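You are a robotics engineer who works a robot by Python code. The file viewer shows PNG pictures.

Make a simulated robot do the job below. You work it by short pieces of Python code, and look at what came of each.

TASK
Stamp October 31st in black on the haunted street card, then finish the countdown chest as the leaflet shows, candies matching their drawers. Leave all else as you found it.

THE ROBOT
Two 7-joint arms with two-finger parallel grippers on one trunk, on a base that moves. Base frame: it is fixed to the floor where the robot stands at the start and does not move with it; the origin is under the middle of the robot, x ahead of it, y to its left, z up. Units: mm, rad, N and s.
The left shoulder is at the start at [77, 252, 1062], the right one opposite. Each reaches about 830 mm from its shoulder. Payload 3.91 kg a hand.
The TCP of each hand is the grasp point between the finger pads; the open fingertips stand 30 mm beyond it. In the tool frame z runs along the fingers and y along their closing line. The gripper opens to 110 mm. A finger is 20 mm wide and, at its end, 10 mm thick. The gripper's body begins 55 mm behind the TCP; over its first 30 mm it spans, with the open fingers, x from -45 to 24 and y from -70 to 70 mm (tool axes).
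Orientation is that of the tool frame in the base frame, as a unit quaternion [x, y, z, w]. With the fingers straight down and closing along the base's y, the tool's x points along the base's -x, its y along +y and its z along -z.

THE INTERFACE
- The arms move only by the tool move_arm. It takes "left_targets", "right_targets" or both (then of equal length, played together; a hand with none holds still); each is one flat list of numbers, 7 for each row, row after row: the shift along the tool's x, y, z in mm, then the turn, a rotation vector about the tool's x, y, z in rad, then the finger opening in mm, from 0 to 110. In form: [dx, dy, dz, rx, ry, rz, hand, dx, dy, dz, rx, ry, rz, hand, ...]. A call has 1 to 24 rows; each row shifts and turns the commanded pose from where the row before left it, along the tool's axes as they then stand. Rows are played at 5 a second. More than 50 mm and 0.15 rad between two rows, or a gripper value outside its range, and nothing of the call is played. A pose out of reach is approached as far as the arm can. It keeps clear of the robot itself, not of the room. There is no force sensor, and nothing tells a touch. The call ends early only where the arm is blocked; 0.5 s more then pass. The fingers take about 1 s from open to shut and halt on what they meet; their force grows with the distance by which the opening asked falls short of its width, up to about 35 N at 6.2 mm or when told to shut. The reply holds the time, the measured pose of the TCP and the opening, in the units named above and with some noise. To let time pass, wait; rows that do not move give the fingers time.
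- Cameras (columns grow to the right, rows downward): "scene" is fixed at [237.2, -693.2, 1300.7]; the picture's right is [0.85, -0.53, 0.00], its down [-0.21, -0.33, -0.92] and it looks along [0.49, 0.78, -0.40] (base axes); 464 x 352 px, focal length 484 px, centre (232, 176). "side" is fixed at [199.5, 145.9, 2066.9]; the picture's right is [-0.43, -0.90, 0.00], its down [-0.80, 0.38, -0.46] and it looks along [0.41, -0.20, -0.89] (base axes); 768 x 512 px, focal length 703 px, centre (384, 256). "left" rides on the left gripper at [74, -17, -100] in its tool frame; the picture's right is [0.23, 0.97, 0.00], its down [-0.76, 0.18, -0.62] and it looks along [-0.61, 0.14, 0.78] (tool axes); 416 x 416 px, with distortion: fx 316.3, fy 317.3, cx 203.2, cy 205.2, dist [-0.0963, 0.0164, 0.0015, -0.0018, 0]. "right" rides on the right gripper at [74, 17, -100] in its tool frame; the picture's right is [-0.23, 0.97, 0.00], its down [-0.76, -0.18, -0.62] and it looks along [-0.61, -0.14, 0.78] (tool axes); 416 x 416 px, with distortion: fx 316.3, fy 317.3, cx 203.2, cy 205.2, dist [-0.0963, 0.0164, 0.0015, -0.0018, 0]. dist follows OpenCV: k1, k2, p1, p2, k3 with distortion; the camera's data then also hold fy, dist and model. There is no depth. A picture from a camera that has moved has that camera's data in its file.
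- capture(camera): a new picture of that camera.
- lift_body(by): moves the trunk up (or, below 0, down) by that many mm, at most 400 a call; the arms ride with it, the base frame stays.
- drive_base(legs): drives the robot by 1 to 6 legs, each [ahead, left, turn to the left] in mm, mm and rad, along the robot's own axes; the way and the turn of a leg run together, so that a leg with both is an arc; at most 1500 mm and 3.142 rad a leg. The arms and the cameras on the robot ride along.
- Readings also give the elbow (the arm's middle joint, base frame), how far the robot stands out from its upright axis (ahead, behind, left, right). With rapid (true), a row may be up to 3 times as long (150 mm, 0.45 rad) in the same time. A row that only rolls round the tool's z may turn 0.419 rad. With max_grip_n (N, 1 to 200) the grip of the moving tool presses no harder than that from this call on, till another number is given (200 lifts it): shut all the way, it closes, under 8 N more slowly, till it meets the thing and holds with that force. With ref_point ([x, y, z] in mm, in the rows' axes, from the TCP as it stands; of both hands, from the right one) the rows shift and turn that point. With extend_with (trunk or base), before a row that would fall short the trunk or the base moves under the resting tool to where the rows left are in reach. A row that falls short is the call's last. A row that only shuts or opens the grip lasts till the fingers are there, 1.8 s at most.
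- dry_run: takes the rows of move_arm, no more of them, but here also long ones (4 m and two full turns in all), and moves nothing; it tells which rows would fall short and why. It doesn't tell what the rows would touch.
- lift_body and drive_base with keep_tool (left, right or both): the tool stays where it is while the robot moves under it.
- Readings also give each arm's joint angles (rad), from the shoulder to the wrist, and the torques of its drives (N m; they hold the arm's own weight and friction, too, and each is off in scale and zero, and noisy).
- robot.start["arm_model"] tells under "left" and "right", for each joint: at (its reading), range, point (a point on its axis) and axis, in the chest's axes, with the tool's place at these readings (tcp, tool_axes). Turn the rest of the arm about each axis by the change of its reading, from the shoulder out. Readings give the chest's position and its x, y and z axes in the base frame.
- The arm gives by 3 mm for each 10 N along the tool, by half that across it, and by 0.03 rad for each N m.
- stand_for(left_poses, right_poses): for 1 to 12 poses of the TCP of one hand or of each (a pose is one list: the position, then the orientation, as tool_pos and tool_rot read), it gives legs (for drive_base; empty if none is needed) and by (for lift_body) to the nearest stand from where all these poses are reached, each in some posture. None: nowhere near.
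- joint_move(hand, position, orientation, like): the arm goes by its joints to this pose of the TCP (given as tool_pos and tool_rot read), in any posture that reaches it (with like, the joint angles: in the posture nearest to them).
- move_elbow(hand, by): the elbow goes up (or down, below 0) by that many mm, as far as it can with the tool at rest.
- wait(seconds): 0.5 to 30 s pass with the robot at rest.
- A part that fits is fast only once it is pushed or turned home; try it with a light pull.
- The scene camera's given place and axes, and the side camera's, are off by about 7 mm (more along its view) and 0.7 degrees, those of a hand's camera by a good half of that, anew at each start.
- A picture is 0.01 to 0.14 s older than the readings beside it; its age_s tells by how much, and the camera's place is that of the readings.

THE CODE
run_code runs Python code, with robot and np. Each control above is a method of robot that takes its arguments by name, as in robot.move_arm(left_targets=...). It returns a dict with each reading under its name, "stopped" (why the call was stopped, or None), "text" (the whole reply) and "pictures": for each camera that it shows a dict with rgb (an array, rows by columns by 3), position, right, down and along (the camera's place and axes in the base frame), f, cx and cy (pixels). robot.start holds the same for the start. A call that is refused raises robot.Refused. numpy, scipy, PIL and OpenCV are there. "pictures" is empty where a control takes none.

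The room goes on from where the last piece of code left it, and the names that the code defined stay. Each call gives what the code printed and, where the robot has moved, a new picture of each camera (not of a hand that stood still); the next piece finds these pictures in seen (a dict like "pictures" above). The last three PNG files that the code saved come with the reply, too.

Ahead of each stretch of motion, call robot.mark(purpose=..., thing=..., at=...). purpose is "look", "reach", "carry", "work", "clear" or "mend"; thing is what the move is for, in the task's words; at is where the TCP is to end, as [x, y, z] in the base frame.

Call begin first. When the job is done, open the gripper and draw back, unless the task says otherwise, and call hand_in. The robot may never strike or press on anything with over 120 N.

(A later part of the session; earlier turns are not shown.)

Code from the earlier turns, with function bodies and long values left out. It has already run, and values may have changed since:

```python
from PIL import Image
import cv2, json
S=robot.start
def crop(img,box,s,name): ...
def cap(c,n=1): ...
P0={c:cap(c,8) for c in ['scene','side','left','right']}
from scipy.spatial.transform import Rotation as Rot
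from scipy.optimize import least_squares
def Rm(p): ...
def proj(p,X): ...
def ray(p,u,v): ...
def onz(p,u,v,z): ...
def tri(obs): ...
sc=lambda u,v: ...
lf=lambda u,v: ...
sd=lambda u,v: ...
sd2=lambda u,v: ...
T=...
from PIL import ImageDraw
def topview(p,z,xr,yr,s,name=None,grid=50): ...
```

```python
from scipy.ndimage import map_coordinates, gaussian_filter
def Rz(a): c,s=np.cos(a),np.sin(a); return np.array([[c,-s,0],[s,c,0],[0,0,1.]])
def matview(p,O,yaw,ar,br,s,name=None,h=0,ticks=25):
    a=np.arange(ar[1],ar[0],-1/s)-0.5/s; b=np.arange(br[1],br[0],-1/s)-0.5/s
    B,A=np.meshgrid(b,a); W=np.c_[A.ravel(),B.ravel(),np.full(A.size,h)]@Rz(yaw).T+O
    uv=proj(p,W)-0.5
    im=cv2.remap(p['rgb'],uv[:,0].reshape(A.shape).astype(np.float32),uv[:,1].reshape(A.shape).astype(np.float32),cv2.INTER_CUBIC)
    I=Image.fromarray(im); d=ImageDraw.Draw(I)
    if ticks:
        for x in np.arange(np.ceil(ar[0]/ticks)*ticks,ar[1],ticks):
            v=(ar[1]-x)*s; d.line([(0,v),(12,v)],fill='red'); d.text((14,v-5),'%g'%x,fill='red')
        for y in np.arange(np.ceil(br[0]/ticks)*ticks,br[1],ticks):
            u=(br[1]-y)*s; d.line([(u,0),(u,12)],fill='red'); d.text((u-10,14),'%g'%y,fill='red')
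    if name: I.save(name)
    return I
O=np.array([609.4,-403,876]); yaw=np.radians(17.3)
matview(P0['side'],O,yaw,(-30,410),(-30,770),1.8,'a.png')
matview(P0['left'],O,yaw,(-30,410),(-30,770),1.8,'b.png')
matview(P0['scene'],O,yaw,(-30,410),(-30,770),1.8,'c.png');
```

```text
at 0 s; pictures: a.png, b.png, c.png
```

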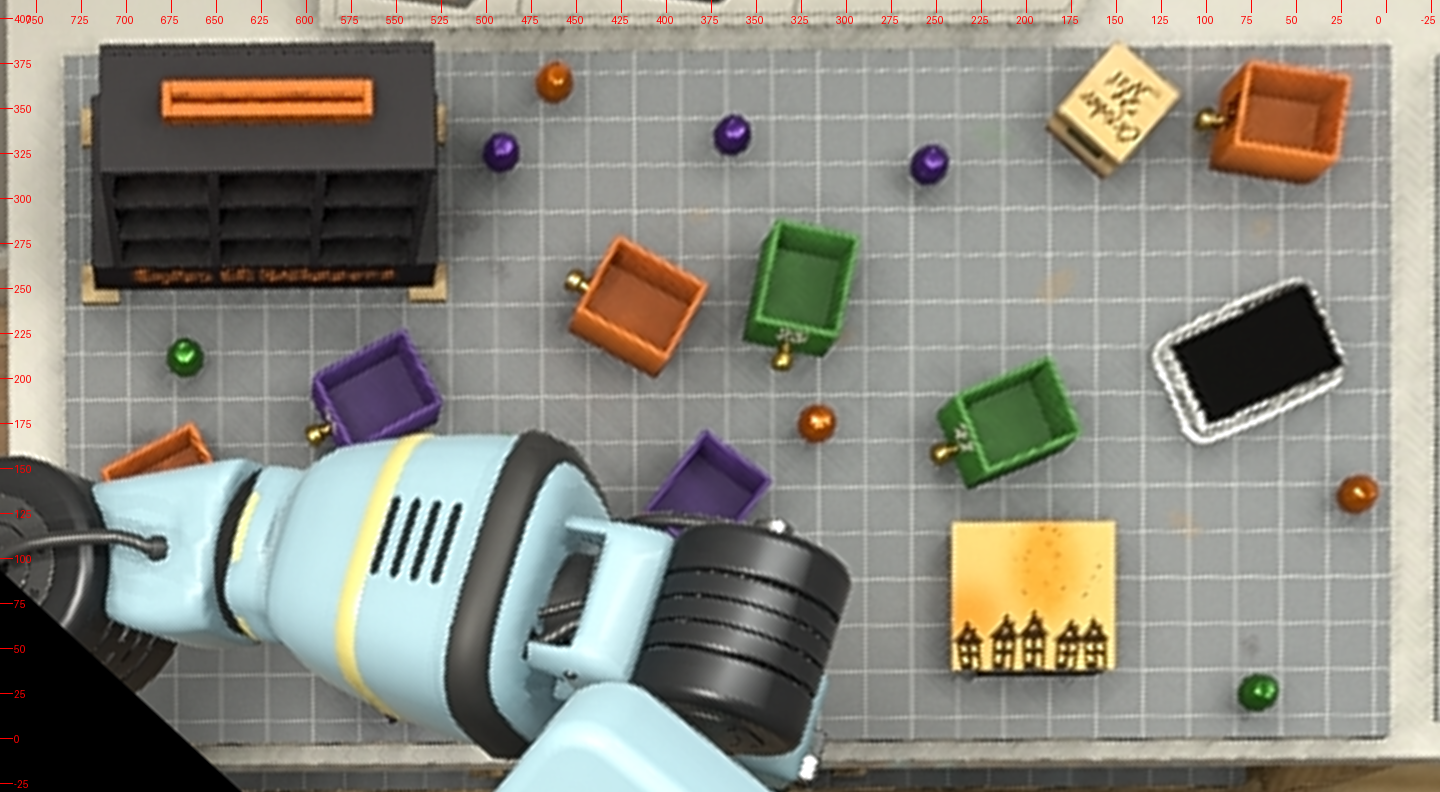

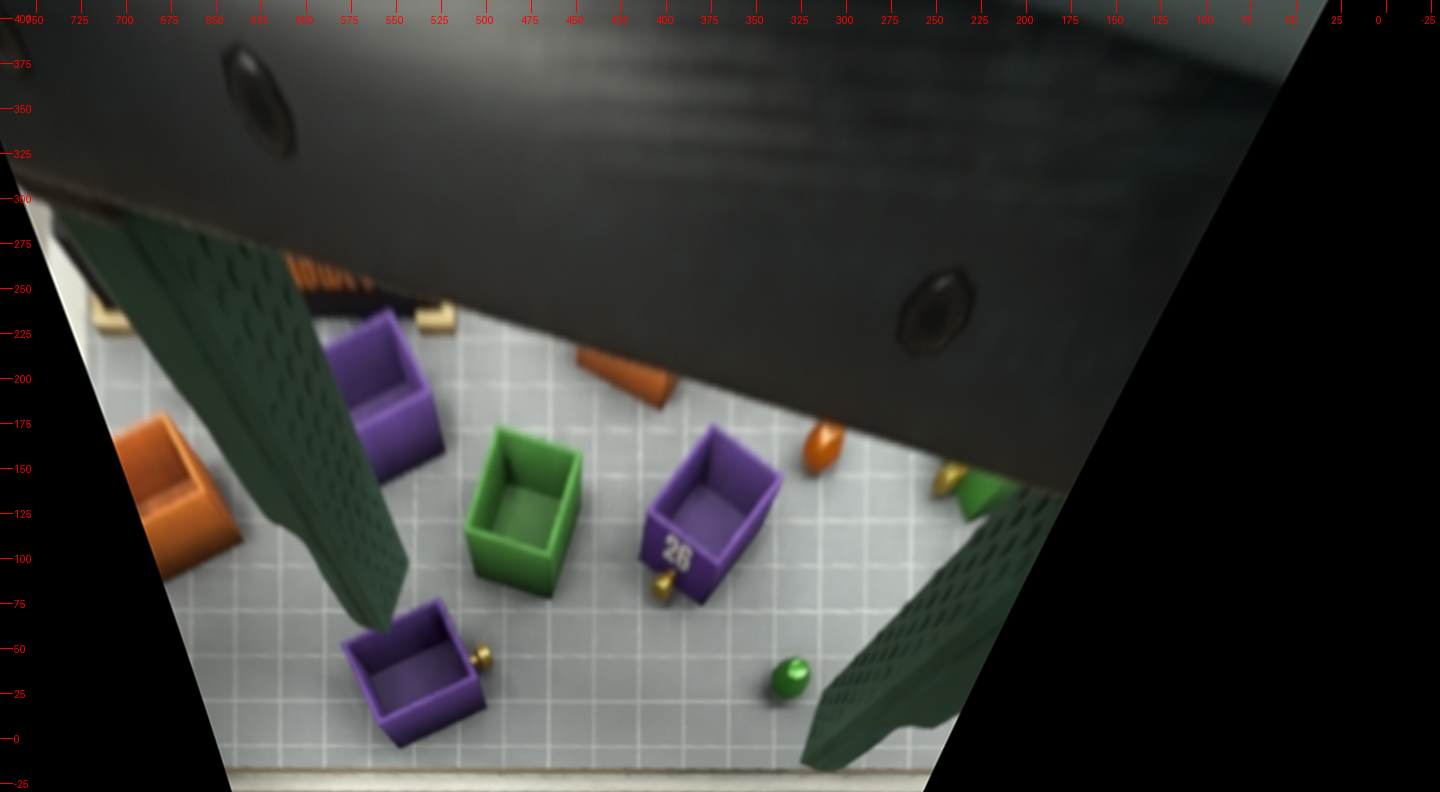

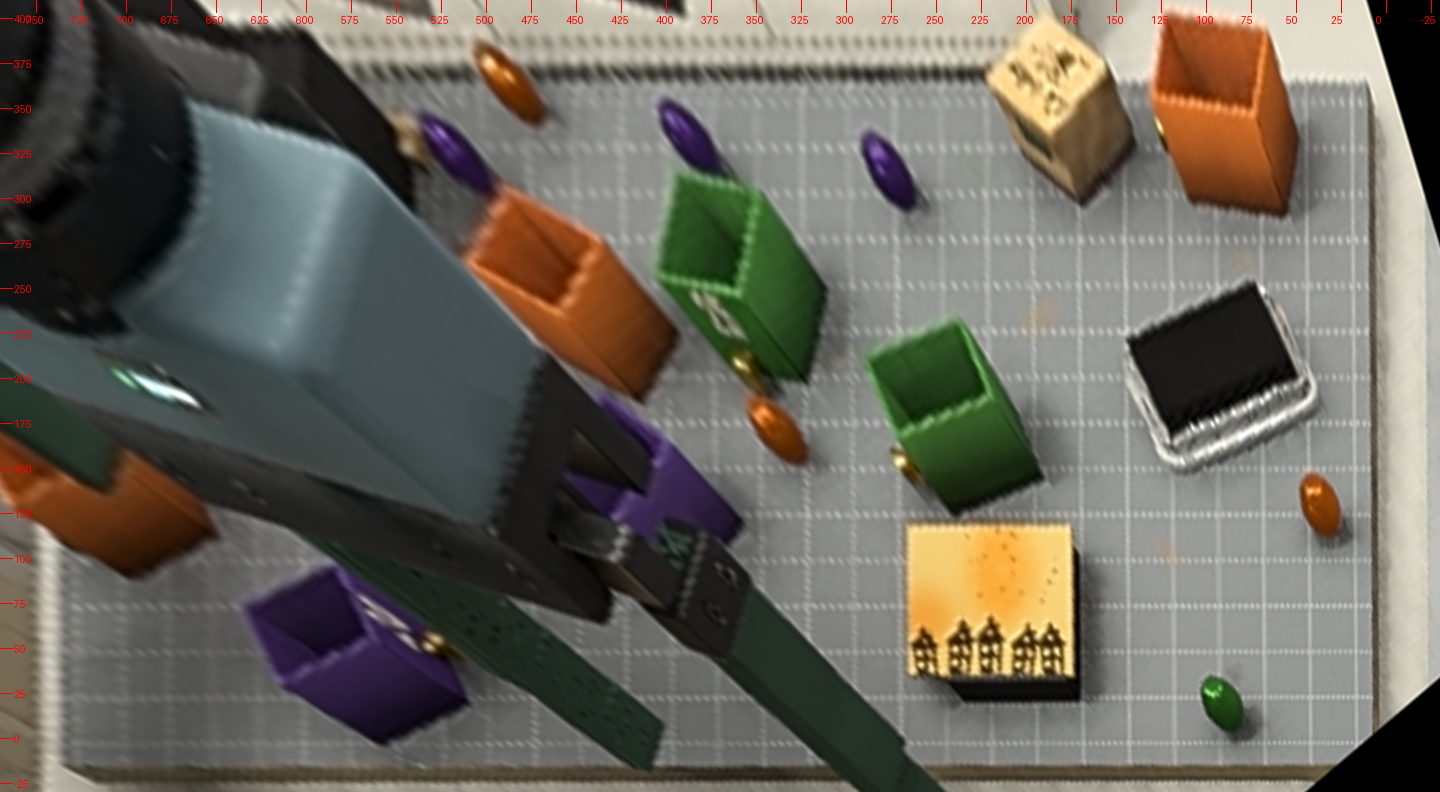

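```python
def withpose(p,d):
    # d: rotvec(3, world axes), shift(3)
    q=dict(p); R=Rm(p)@Rot.from_rotvec(d[:3]).as_matrix().T
    q['right'],q['down'],q['along']=R; q['position']=p['position']+d[3:6]; return q
def grid_meas(p,O,yaw,pitch,rng=7,step=5):
    img=p['rgb'].astype(float); g=gaussian_filter(img.mean(2),0.6)
    sat=(img.max(2)-img.min(2))/(img.max(2)+1)
    H,W=g.shape; out=[]; R=Rz(yaw)
    offs=np.arange(-rng-4,rng+4.01,0.25)
    for ax,n,m in [(0,15,28),(1,29,14)]:
        for i in range(n):
            for j in range(m):
                al=(j+0.5)*pitch+np.linspace(-7,7,15)
                G=np.zeros((len(offs),len(al),3)); G[:,:,ax]=(i*pitch+offs)[:,None]; G[:,:,1-ax]=al[None]
                Wp=G.reshape(-1,3)@R.T+O
                c=(Wp-p['position'])@Rm(p).T
                if c[:,2].min()<30 or (np.abs(c[:,:2])/c[:,2:]).max()>0.85: continue
                uv=proj(p,Wp)-0.5
                if uv.min()<1 or uv[:,0].max()>W-2 or uv[:,1].max()>H-2: continue
                v=map_coordinates(g,[uv[:,1],uv[:,0]],order=1).reshape(len(offs),-1)
                s=map_coordinates(sat,[uv[:,1],uv[:,0]],order=1)
                if s.max()>0.2 or v.min()<55: continue
                pr=gaussian_filter(v.mean(1),1.5); k=16
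                r=pr[k:-k]-np.maximum(pr[:-2*k],pr[2*k:]); r2=pr[k:-k]-(pr[:-2*k]+pr[2*k:])/2
                t=r2.argmax()
                if t==0 or t==len(r2)-1 or r[t]<4: continue
                if np.ptp(np.r_[pr[t],pr[t+2*k]])>0.6*r2[t]+2: continue
                # centroid
                seg=pr[t:t+2*k+1]-np.linspace(pr[t],pr[t+2*k],2*k+1); w=np.clip(seg-0.4*seg.max(),0,None)
                o=(w*offs[t:t+2*k+1]).sum()/w.sum()
                X=np.zeros(3); X[ax]=i*pitch+o; X[1-ax]=(j+0.5)*pitch
                u=proj(p,R@X+O)[0]
                out.append((ax,i,u[0],u[1]))
    return np.array(out)
def rays(p,uv):
    x0=(uv[:,0]-p['cx'])/p['f']; y0=(uv[:,1]-p['cy'])/p.get('fy',p['f']); x,y=x0,y0
    if 'dist' in p:
        k1,k2,p1,p2,k3=p['dist']
        for i in range(12):
            r2=x*x+y*y; k=1+k1*r2+k2*r2*r2
            x,y=(x0-2*p1*x*y-p2*(r2+2*x*x))/k,(y0-p1*(r2+2*y*y)-2*p2*x*y)/k
    return np.c_[x,y,np.ones(len(x))]
def grid_res(p,M,O,yaw,pitch,nr=None):
    if nr is None: nr=rays(p,M[:,2:4])
    R=Rz(yaw); ax=M[:,0].astype(int)
    P=np.zeros((len(M),3)); P[np.arange(len(M)),ax]=M[:,1]*pitch
    D=np.zeros((len(M),3)); D[np.arange(len(M)),1-ax]=1
    n=np.cross(P@R.T+O-p['position'],D@R.T)@Rm(p).T
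    return (n*nr).sum(1)/np.linalg.norm(n[:,:2],axis=1)*p['f']
def track(p,O,yaw,pitch,it=3,rng=8):
    q=p
    for k in range(it):
        M=grid_meas(q,O,yaw,pitch,rng=rng if k==0 else 4)
        if len(M)<8: return q,M,None
        nr=rays(p,M[:,2:4])
        f=lambda d:np.r_[grid_res(withpose(p,d),M,O,yaw,pitch,nr)/0.3,d[:3]/0.02,d[3:]/15]
        s=least_squares(f,np.zeros(6),loss='soft_l1',x_scale=[.01]*3+[5]*3); q=withpose(p,s.x)
    r=grid_res(q,M,O,yaw,pitch); M=M[np.abs(r)<max(0.6,3*np.median(np.abs(r)))]
    return q,M,(len(M),np.median(np.abs(r)).round(3),np.degrees(s.x[:3]),s.x[3:])
GM={}
for c,off,pt in [('side',(12,8.5),25.5),('scene',(-2,17),25.4),('left',(-4,15),25)]:
    Oc=O+Rz(yaw)@np.array([*off,0])
    q,M,info=track(P0[c],Oc,yaw,pt); GM[c]=M; print(c,info)
```

```text
side (324, np.float64(0.033), array([ 0.32,  0.69, -0.23]), array([16.82, -5.73,  2.79]))
scene (192, np.float64(0.035), array([-0.29,  0.18, -0.31]), array([-2.75,  2.48,  6.05]))
left (98, np.float64(0.055), array([0.2 , 0.37, 0.29]), array([ 2.53, -1.6 ,  1.01]))
at 0 s; pictures: none, as the robot has not moved
```

```python
CAMS=['side','scene','left','right']
def withcam(p,d):
    R=Rm(p); return withpose(p,np.r_[R.T@d[:3],R.T@d[3:6]])
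VIEWS=[dict(cam=c,p=P0[c],M=GM[c],n=8) for c in ['side','scene','left']]
CAL=dict(O=O+Rz(yaw)@np.array([-3,15,0]),yaw=yaw,pitch=25.0,**{c:np.zeros(6) for c in CAMS})
EXTRA=[]
def bundle(fixpitch=None,verbose=True):
    for v in VIEWS:
        if 'nr' not in v:
            if len(v['M'])>120: v['M']=v['M'][np.linspace(0,len(v['M'])-1,120).astype(int)]
            v['nr']=rays(v['p'],v['M'][:,2:4])
    hv=[v for v in VIEWS if v['cam'] in('left','right')]
    x0=np.r_[CAL['O'],CAL['yaw'],CAL['pitch'],np.concatenate([CAL[c] for c in CAMS]),np.concatenate([v.get('e',np.zeros(6)) for v in hv])]
    def f(x):
        r=[]; cc={c:x[5+6*i:11+6*i] for i,c in enumerate(CAMS)}
        for c in CAMS:
            sr,sp=(0.008,6) if c in('side','scene') else (0.005,3)
            r+= [cc[c][:3]/sr,cc[c][3:]/sp]
        k=29
        for v in VIEWS:
            q=withcam(v['p'],cc[v['cam']])
            if v['cam'] in('left','right'):
                e=x[k:k+6];k+=6; q=withpose(q,e); r+=[e[:3]/0.0012,e[3:]/0.3]
            r.append(grid_res(q,v['M'],x[:3],x[3],x[4],v['nr'])/0.15)
        for fn in EXTRA: r.append(fn(cc,x))
        if fixpitch: r.append([(x[4]-fixpitch)/0.001])
        return np.concatenate(r)
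    s=least_squares(f,x0,x_scale='jac',method='lm'); x=s.x
    CAL.update(O=x[:3],yaw=x[3],pitch=x[4],**{c:x[5+6*i:11+6*i] for i,c in enumerate(CAMS)})
    for i,v in enumerate(hv): v['e']=x[29+6*i:35+6*i]
    sd_=np.sqrt(np.diag(np.linalg.inv(s.jac.T@s.jac)))
    if verbose:
        print('O',x[:3],'+-',sd_[:3],'yaw %.3f +-%.3f pitch %.3f +-%.3f'%(np.degrees(x[3]),np.degrees(sd_[3]),x[4],sd_[4]),'cost',round(s.cost,1))
        for i,c in enumerate(CAMS): print(c,np.degrees(CAL[c][:3]),CAL[c][3:],'+-',sd_[8+6*i:11+6*i])
        print('view err',np.array([np.r_[v['e'][:3]*1000,v['e'][3:]] for v in hv]))
bundle()
```

```text
O [ 603.86 -393.38  869.49] +- [3.15 3.15 3.58] yaw 17.286 +-0.200 pitch 25.521 +-0.144 cost 44.2
side [-0.74  0.13  0.22] [ 5.4  -2.83  4.79] +- [2.86 2.82 4.85]
scene [-0.35  0.31  0.12] [-0.21  0.73 -5.96] +- [3.45 2.86 3.81]
left [ 0.29  0.37 -0.04] [2.76 0.97 0.36] +- [2.51 2.49 2.66]
right [0. 0. 0.] [-0.  0.  0.] +- [3. 3. 3.]
view err [[0.19 0.35 0.26 0.   0.03 0.  ]]
at 0 s; pictures: none, as the robot has not moved
```

```python
STATE=dict(S)
def pose(h,st=None):
    st=st or STATE
    return np.array(st[h+'_tool_pos'],float),Rot.from_quat(st[h+'_tool_rot']).as_matrix()
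def overlay(p,segs,box,s,name,pts=None,gamma=1.0):
    img=(255*(p['rgb']/255.)**gamma).astype(np.uint8)
    im=Image.fromarray(img).crop(box); im=im.resize((int(im.width*s),int(im.height*s)),Image.BICUBIC); d=ImageDraw.Draw(im)
    for sg in segs:
        A,B=np.array(sg[0]),np.array(sg[1]); L=A+np.linspace(0,1,8)[:,None]*(B-A)
        uv=(proj(p,L)-box[:2])*s; d.line([tuple(x) for x in uv],fill=sg[2] if len(sg)>2 else (255,0,0))
    if pts is not None:
        for X in pts:
            u,v=(proj(p,X)[0]-box[:2])*s; d.ellipse([u-3,v-3,u+3,v+3],outline=(255,255,0))
    if name: im.save(name)
    return im
def boxsegs(lo,hi,R=np.eye(3),t=np.zeros(3),col=(255,0,0)):
    import itertools
    C=np.array(list(itertools.product(*zip(lo,hi))),float); W=C@R.T+t
    return [(W[i],W[j],col) for i in range(8) for j in range(i) if bin(i^j).count('1')==1]
def fingers(t,R,op):
    return boxsegs((-10,op/2,-10),(10,op/2+10,30),R,t)+boxsegs((-10,-op/2-10,-10),(10,-op/2,30),R,t)
overlay(P0['left'],fingers(*pose('left'),110),(0,90,416,300),3.6,'a.png',gamma=0.6)
overlay(P0['right'],fingers(*pose('right'),110),(0,100,416,330),3.6,'b.png',gamma=0.6)
overlay(withcam(P0['scene'],CAL['scene']),fingers(*pose('right'),110)+fingers(*pose('left'),110),(80,130,240,310),6,'c.png',gamma=0.7);
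```

```text
at 0 s; pictures: a.png, b.png, c.png
```

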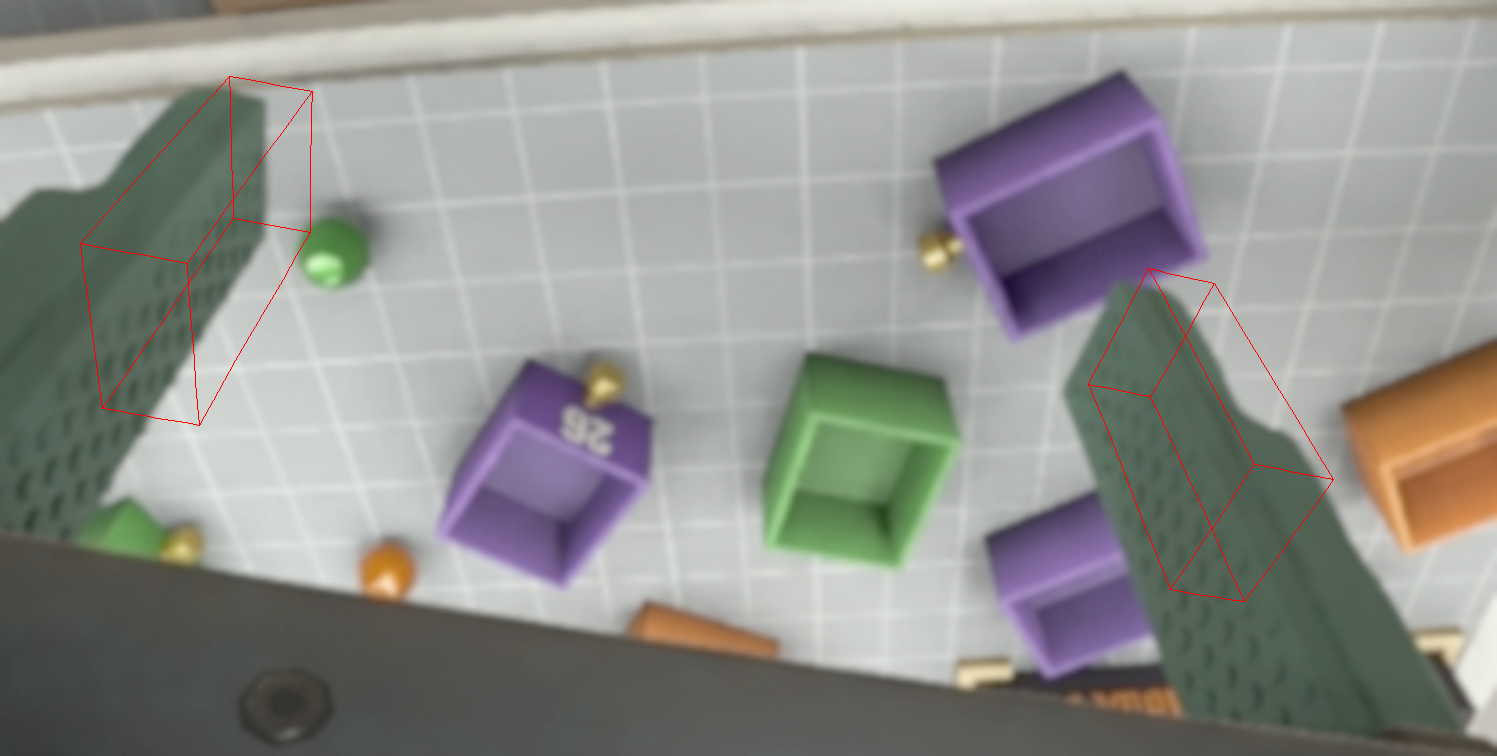

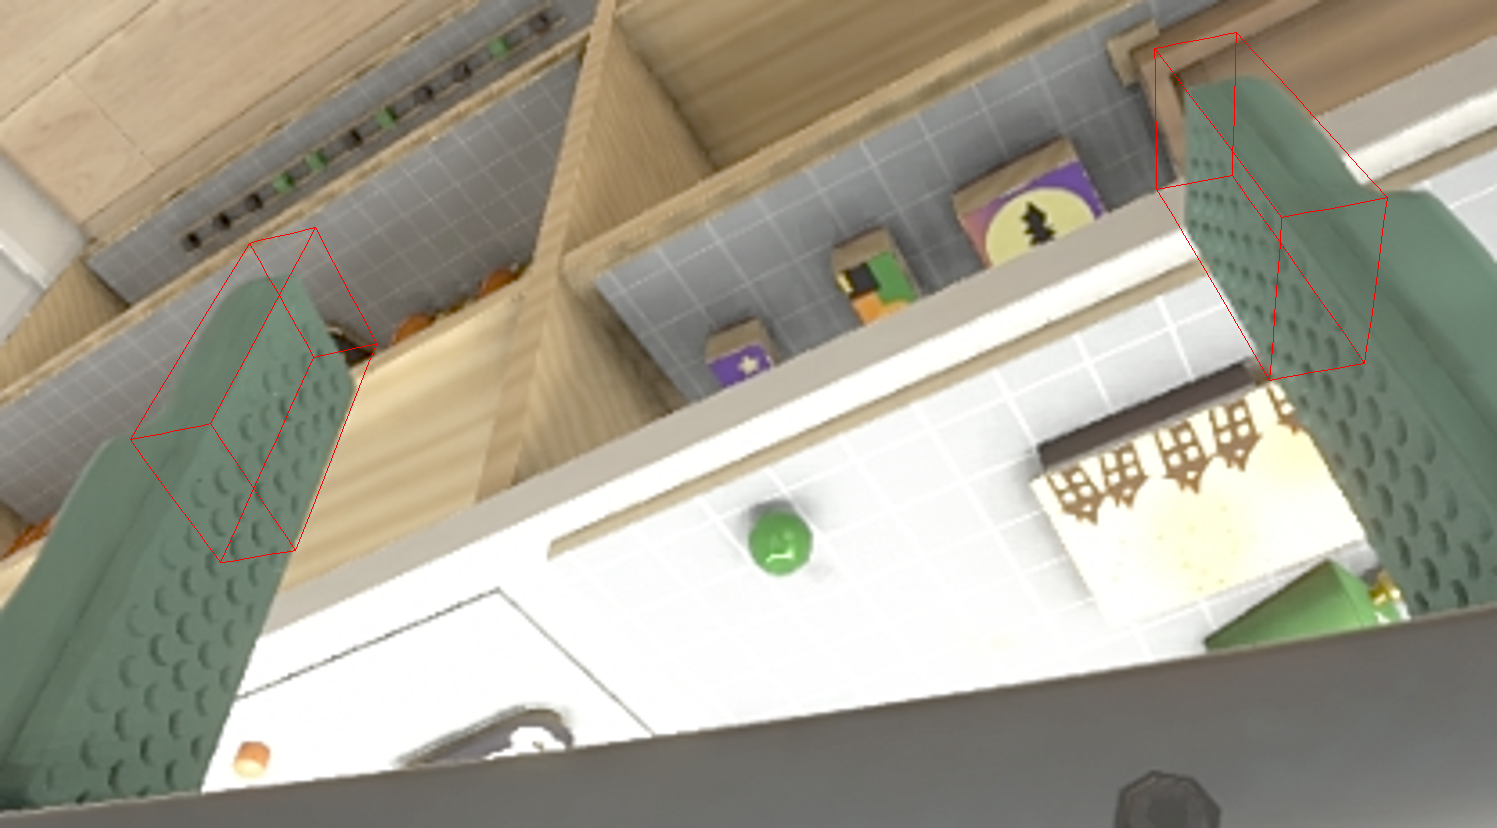

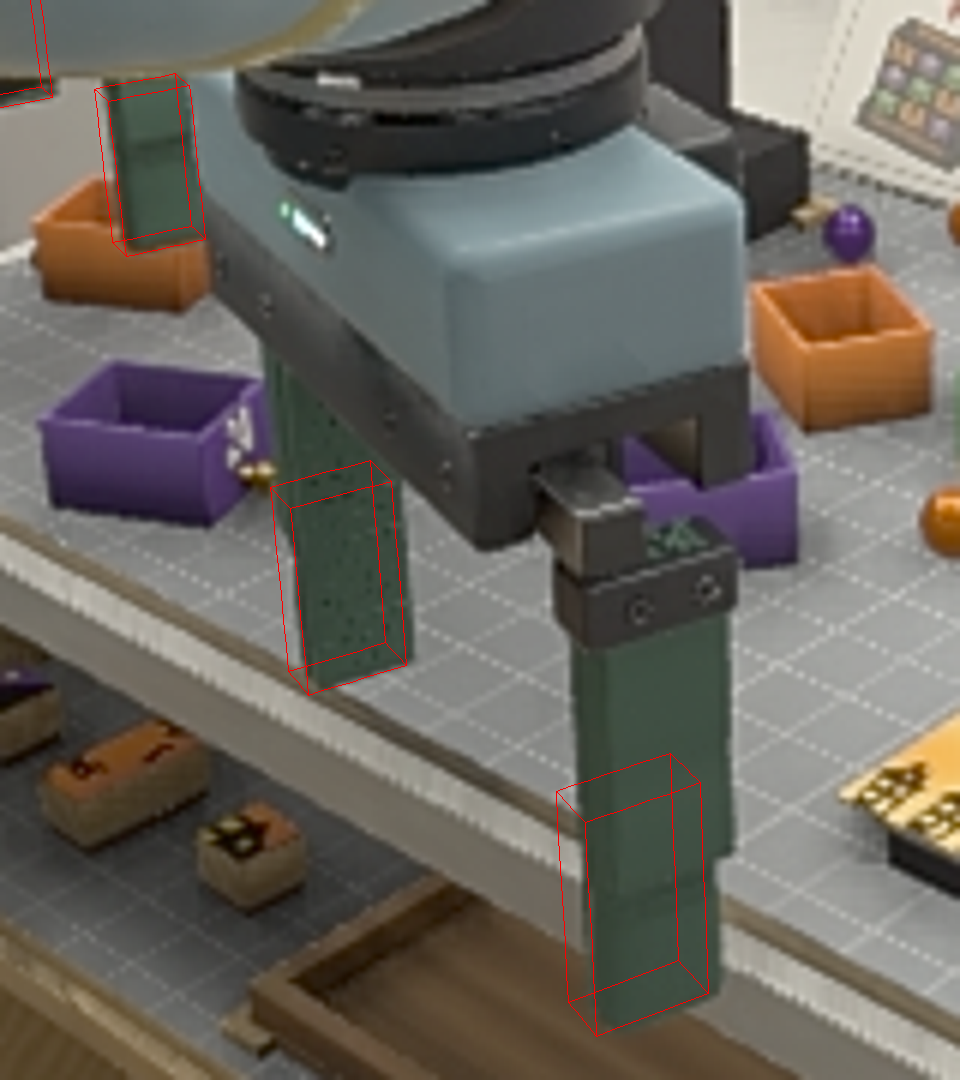

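```python
FP={'left':[((10,-55,30),(266/3.6,90+103/3.6)),((-10,-55,30),(266/3.6,90+240/3.6)),((10,55,30),(1117/3.6,90+282/3.6)),((-10,55,30),(1063/3.6,90+392/3.6))],
'right':[((10,-55,30),(297/3.6,100+278/3.6)),((-10,-55,30),(355/3.6,100+385/3.6)),((10,55,30),(1186/3.6,100+84/3.6)),((-10,55,30),(1186/3.6,100+226/3.6))]}
# nominal mount of the hand cameras in the tool frame
MOUNT={}
for h in ['left','right']:
    t,R=pose(h,S); p=S['pictures'][h]
    MOUNT[h]={k:v for k,v in p.items() if k!='rgb'}
    MOUNT[h]['position']=R.T@(p['position']-t)
    for k in ['right','down','along']: MOUNT[h][k]=R.T@p[k]
    print(h,MOUNT[h]['position'],Rm(MOUNT[h])*100)
def exf(cc,x):
    r=[]
    for h in FP:
        q=withcam(MOUNT[h],cc[h])
        r.append(((proj(q,[a for a,b in FP[h]])-[b for a,b in FP[h]])/2.0).ravel())
    return np.concatenate(r)
tr,Rr=pose('right',S); tl,Rl=pose('left',S)
SP=[(tr+Rr@[10,-63,30],(80+607/6,130+1030/6)),(tr+Rr@[-10,-63,30],(80+719/6,130+990/6)),(tr+Rr@[10,55,30],(80+320/6,130+688/6)),(tr+Rr@[-10,55,30],(80+413/6,130+660/6)),(tl+Rl@[10,-63,30],(80+136/6,130+250/6))]
def exs(cc,x):
    return ((proj(withcam(P0['scene'],cc['scene']),[a for a,b in SP])-[b for a,b in SP])/1.0).ravel()
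EXTRA[:]=[exf,exs]
bundle(); print(exf(CAL,0)*2,exs(CAL,0))
crop((255*(P0['side']['rgb']/255.)**0.55).astype(np.uint8),(110,285,270,430),9,'a.png')
crop(P0['side']['rgb'],(200,185,280,270),12,'b.png')
crop(P0['scene']['rgb'],(80,150,140,225),12,'c.png')
```

```text
left [  73.94  -17.65 -100.25] [[ 22.63  97.41  -0.01]
 [-76.17  17.69 -62.33]
 [-60.72  14.11  78.19]]
right [  73.4    16.6  -100.33] [[-22.84  97.36  -0.32]
 [-76.04 -18.04 -62.39]
 [-60.8  -14.01  78.15]]
O [ 601.67 -390.98  868.86] +- [0.72 1.11 0.65] yaw 17.265 +-0.117 pitch 25.429 +-0.066 cost 54.4
side [-0.74  0.14  0.23] [ 5.09 -0.01  8.84] +- [1.42 1.38 2.98]
scene [-0.35  0.33  0.13] [-2.99  1.71 -2.75] +- [1.15 0.56 2.09]
left [ 0.29  0.36 -0.02] [ 4.02 -0.73  1.18] +- [0.51 0.47 0.9 ]
right [0.11 0.   0.05] [-0.43 -5.91  7.32] +- [0.89 0.82 1.1 ]
view err [[ 0.24  0.39  0.3  -0.05  0.06  0.03]]
[ 0.72 -0.54  0.86  0.76 -0.53 -0.85 -1.82  0.84  0.23 -2.5   2.25  0.84 -1.13 -0.29 -1.18  0.86] [-0.21 -0.27 -0.31 -0.77 -0.18  0.76  0.69  0.43 -0.95 -0.04]
at 0 s; pictures: a.png, b.png, c.png
```

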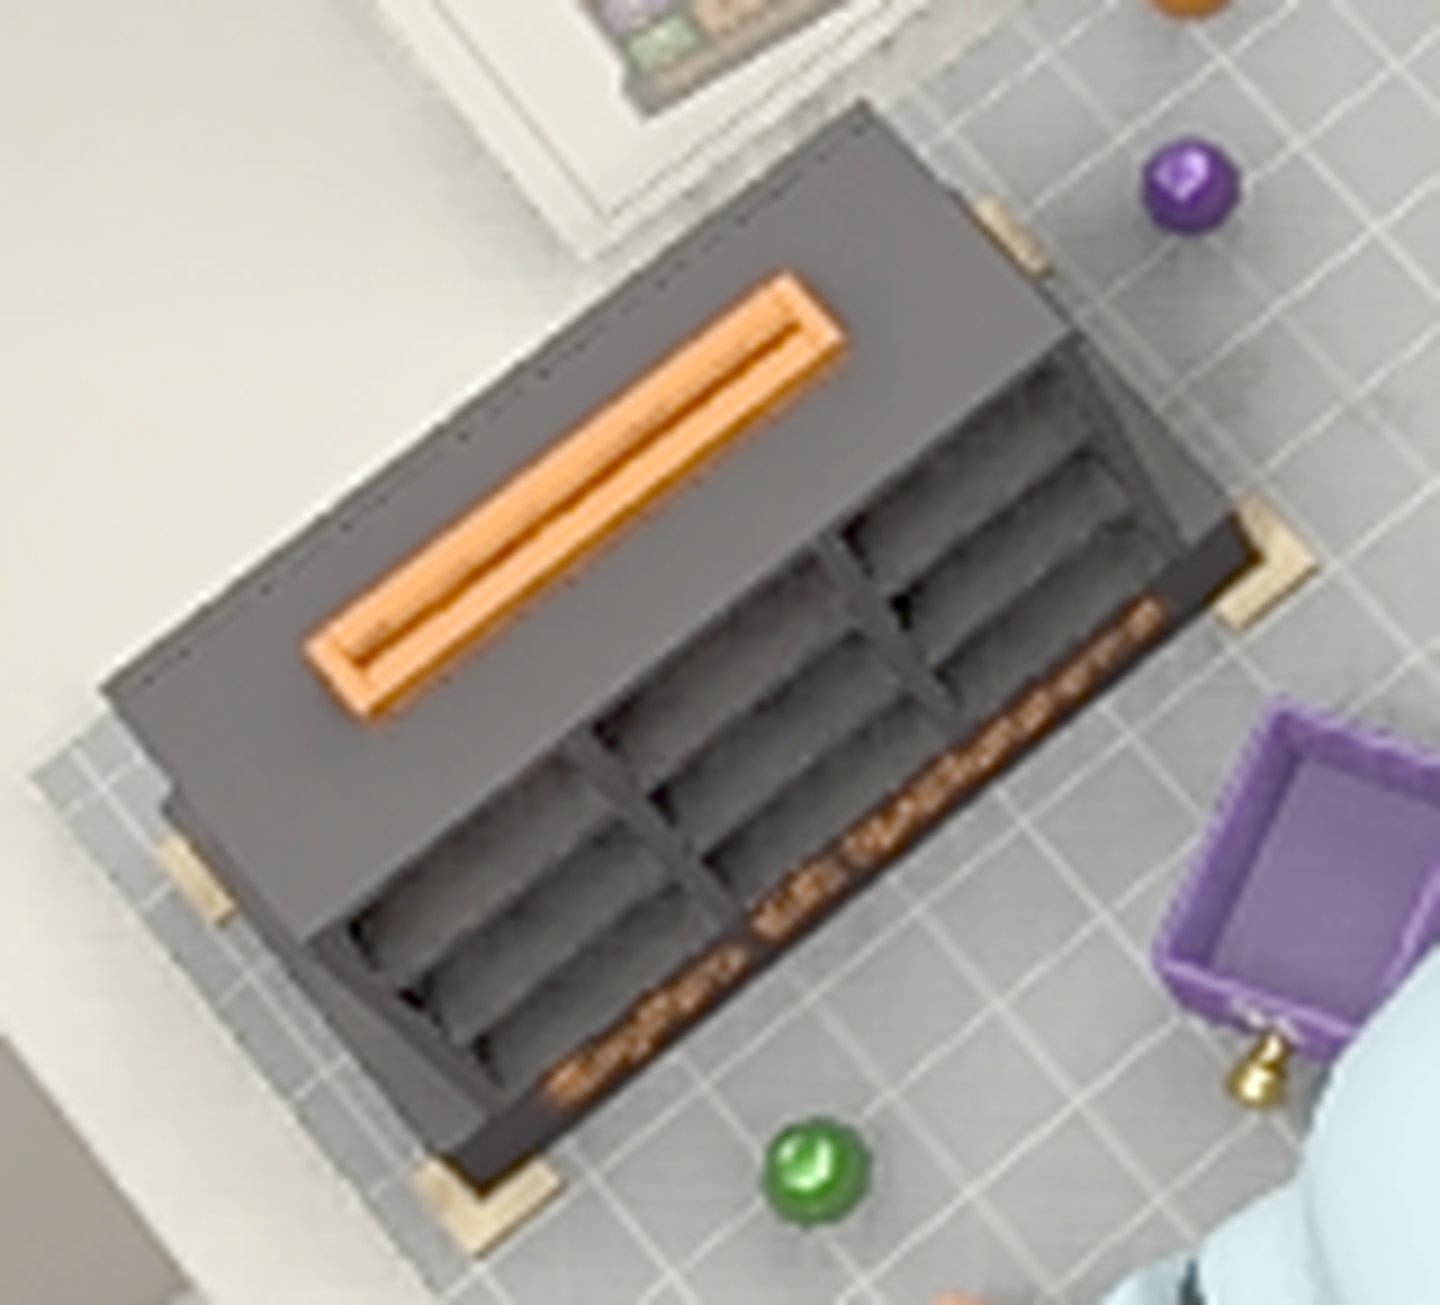

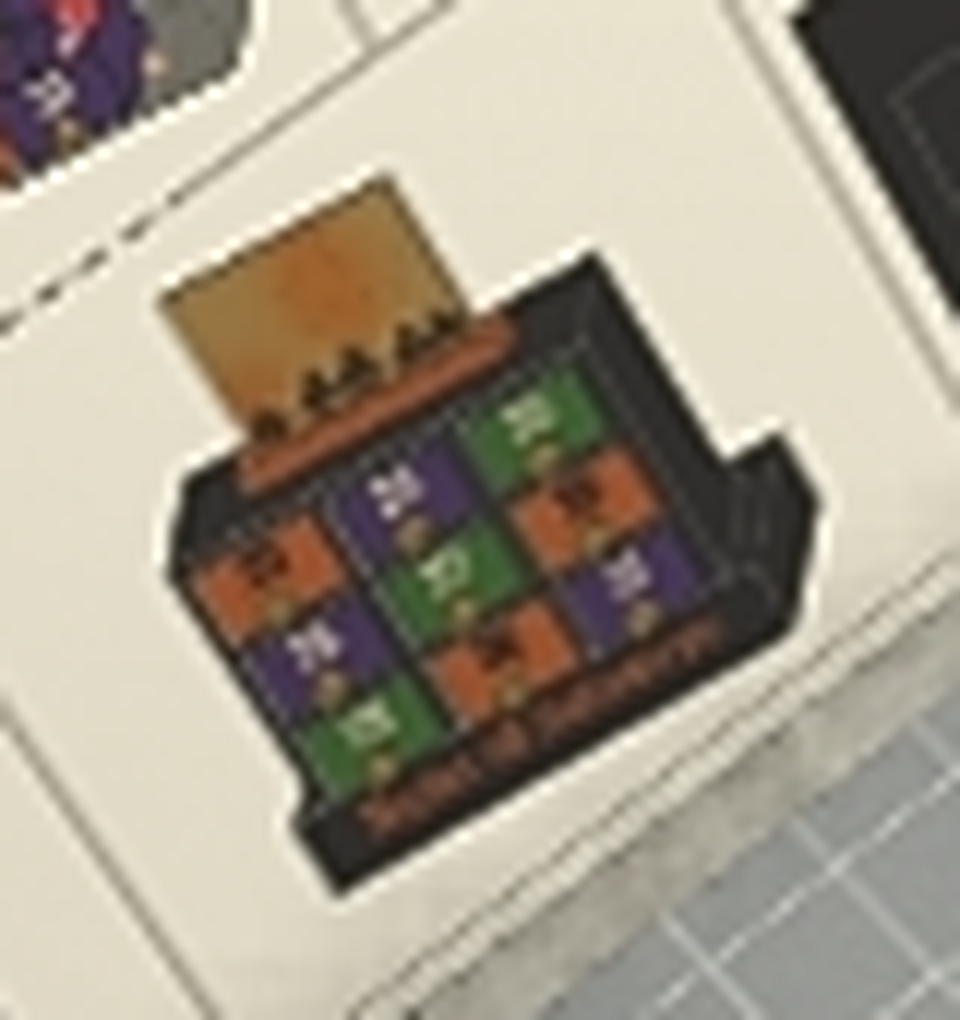

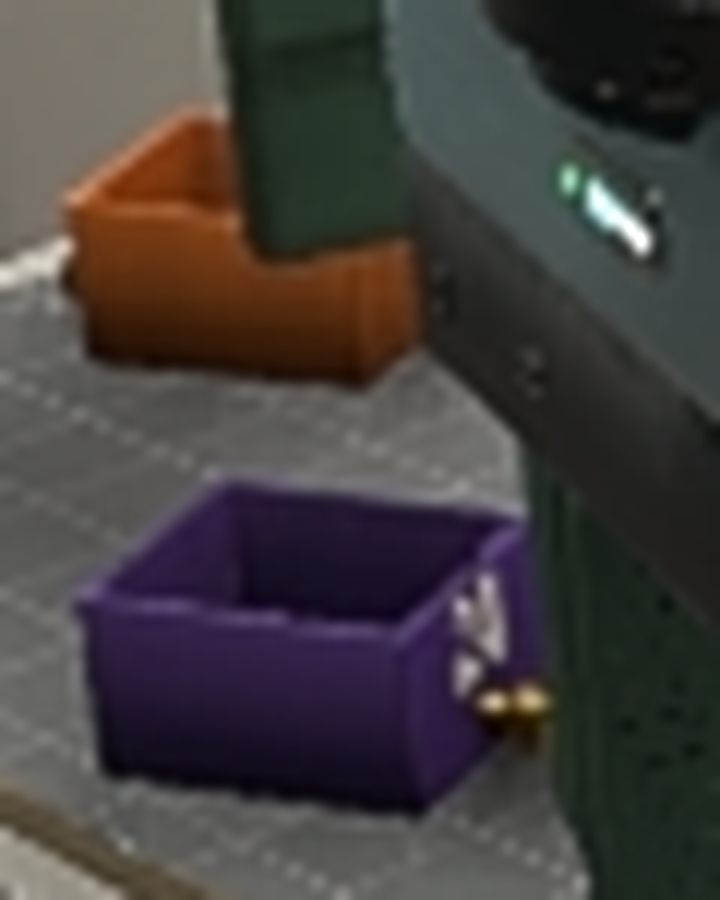

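```python
for h in MOUNT:
    sg=1 if h=='left' else -1
    print([robot.capture(camera=h)['pictures'][h]['position'] for i in range(4)])
bundle(25.4)
PITCH=25.4
def tomat(p):
    q=dict(p); R=Rz(CAL['yaw'])
    q['position']=R.T@(p['position']-CAL['O'])
    for k in ['right','down','along']: q[k]=R.T@p[k]
    return q
def m2b(X): return np.array(X,float)@Rz(CAL['yaw']).T+CAL['O']
def b2m(X): return (np.array(X,float)-CAL['O'])@Rz(CAL['yaw'])
def locate(p,cam,verbose=True):
    q=tomat(withcam(p,CAL[cam]))
    q2,M,info=track(q,np.zeros(3),0,PITCH)
    if verbose: print(cam,info)
    return q2,M
Q0={c:locate(P0[c],c)[0] for c in ['side','scene','left']}
Z3=np.zeros(3)
matview(Q0['side'],Z3,0,(-30,390),(-30,740),1.9,'a.png',h=36)
matview(Q0['left'],Z3,0,(-30,390),(-30,740),1.9,'b.png',h=36)
matview(Q0['scene'],Z3,0,(-30,390),(-30,740),1.9,'c.png',h=36);
```

```text
[array([ 358.1,   -4.6, 1154.9]), array([ 358.1,   -4.6, 1154.9]), array([ 358.1,   -4.6, 1154.9]), array([ 358.1,   -4.6, 1154.9])]
[array([ 328.8, -277. , 1139.1]), array([ 328.8, -277. , 1139.1]), array([ 328.8, -277. , 1139.1]), array([ 328.8, -277. , 1139.1])]
O [ 601.54 -390.6   868.94] +- [0.65 0.69 0.62] yaw 17.272 +-0.115 pitch 25.400 +-0.001 cost 54.5
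side [-0.74  0.13  0.23] [ 5.23  0.26 10.11] +- [1.39 1.24 0.68]
scene [-0.35  0.32  0.13] [-3.07  1.79 -1.9 ] +- [1.14 0.52 0.8 ]
left [ 0.29  0.36 -0.03] [ 3.94 -0.8   1.39] +- [0.47 0.44 0.76]
right [0.11 0.   0.05] [-0.43 -5.91  7.32] +- [0.89 0.82 1.1 ]
view err [[ 0.19  0.42  0.28 -0.05  0.03  0.01]]
side (323, np.float64(0.033), array([0.02, 0.01, 0.01]), array([ 0.11, -0.41,  0.25]))
scene (192, np.float64(0.035), array([ 0.01, -0.  ,  0.01]), array([ 0.06, -0.16, -0.1 ]))
left (99, np.float64(0.054), array([0.02, 0.02, 0.02]), array([-0.02,  0.05,  0.03]))
at 0 s; pictures: a.png, b.png, c.png
```

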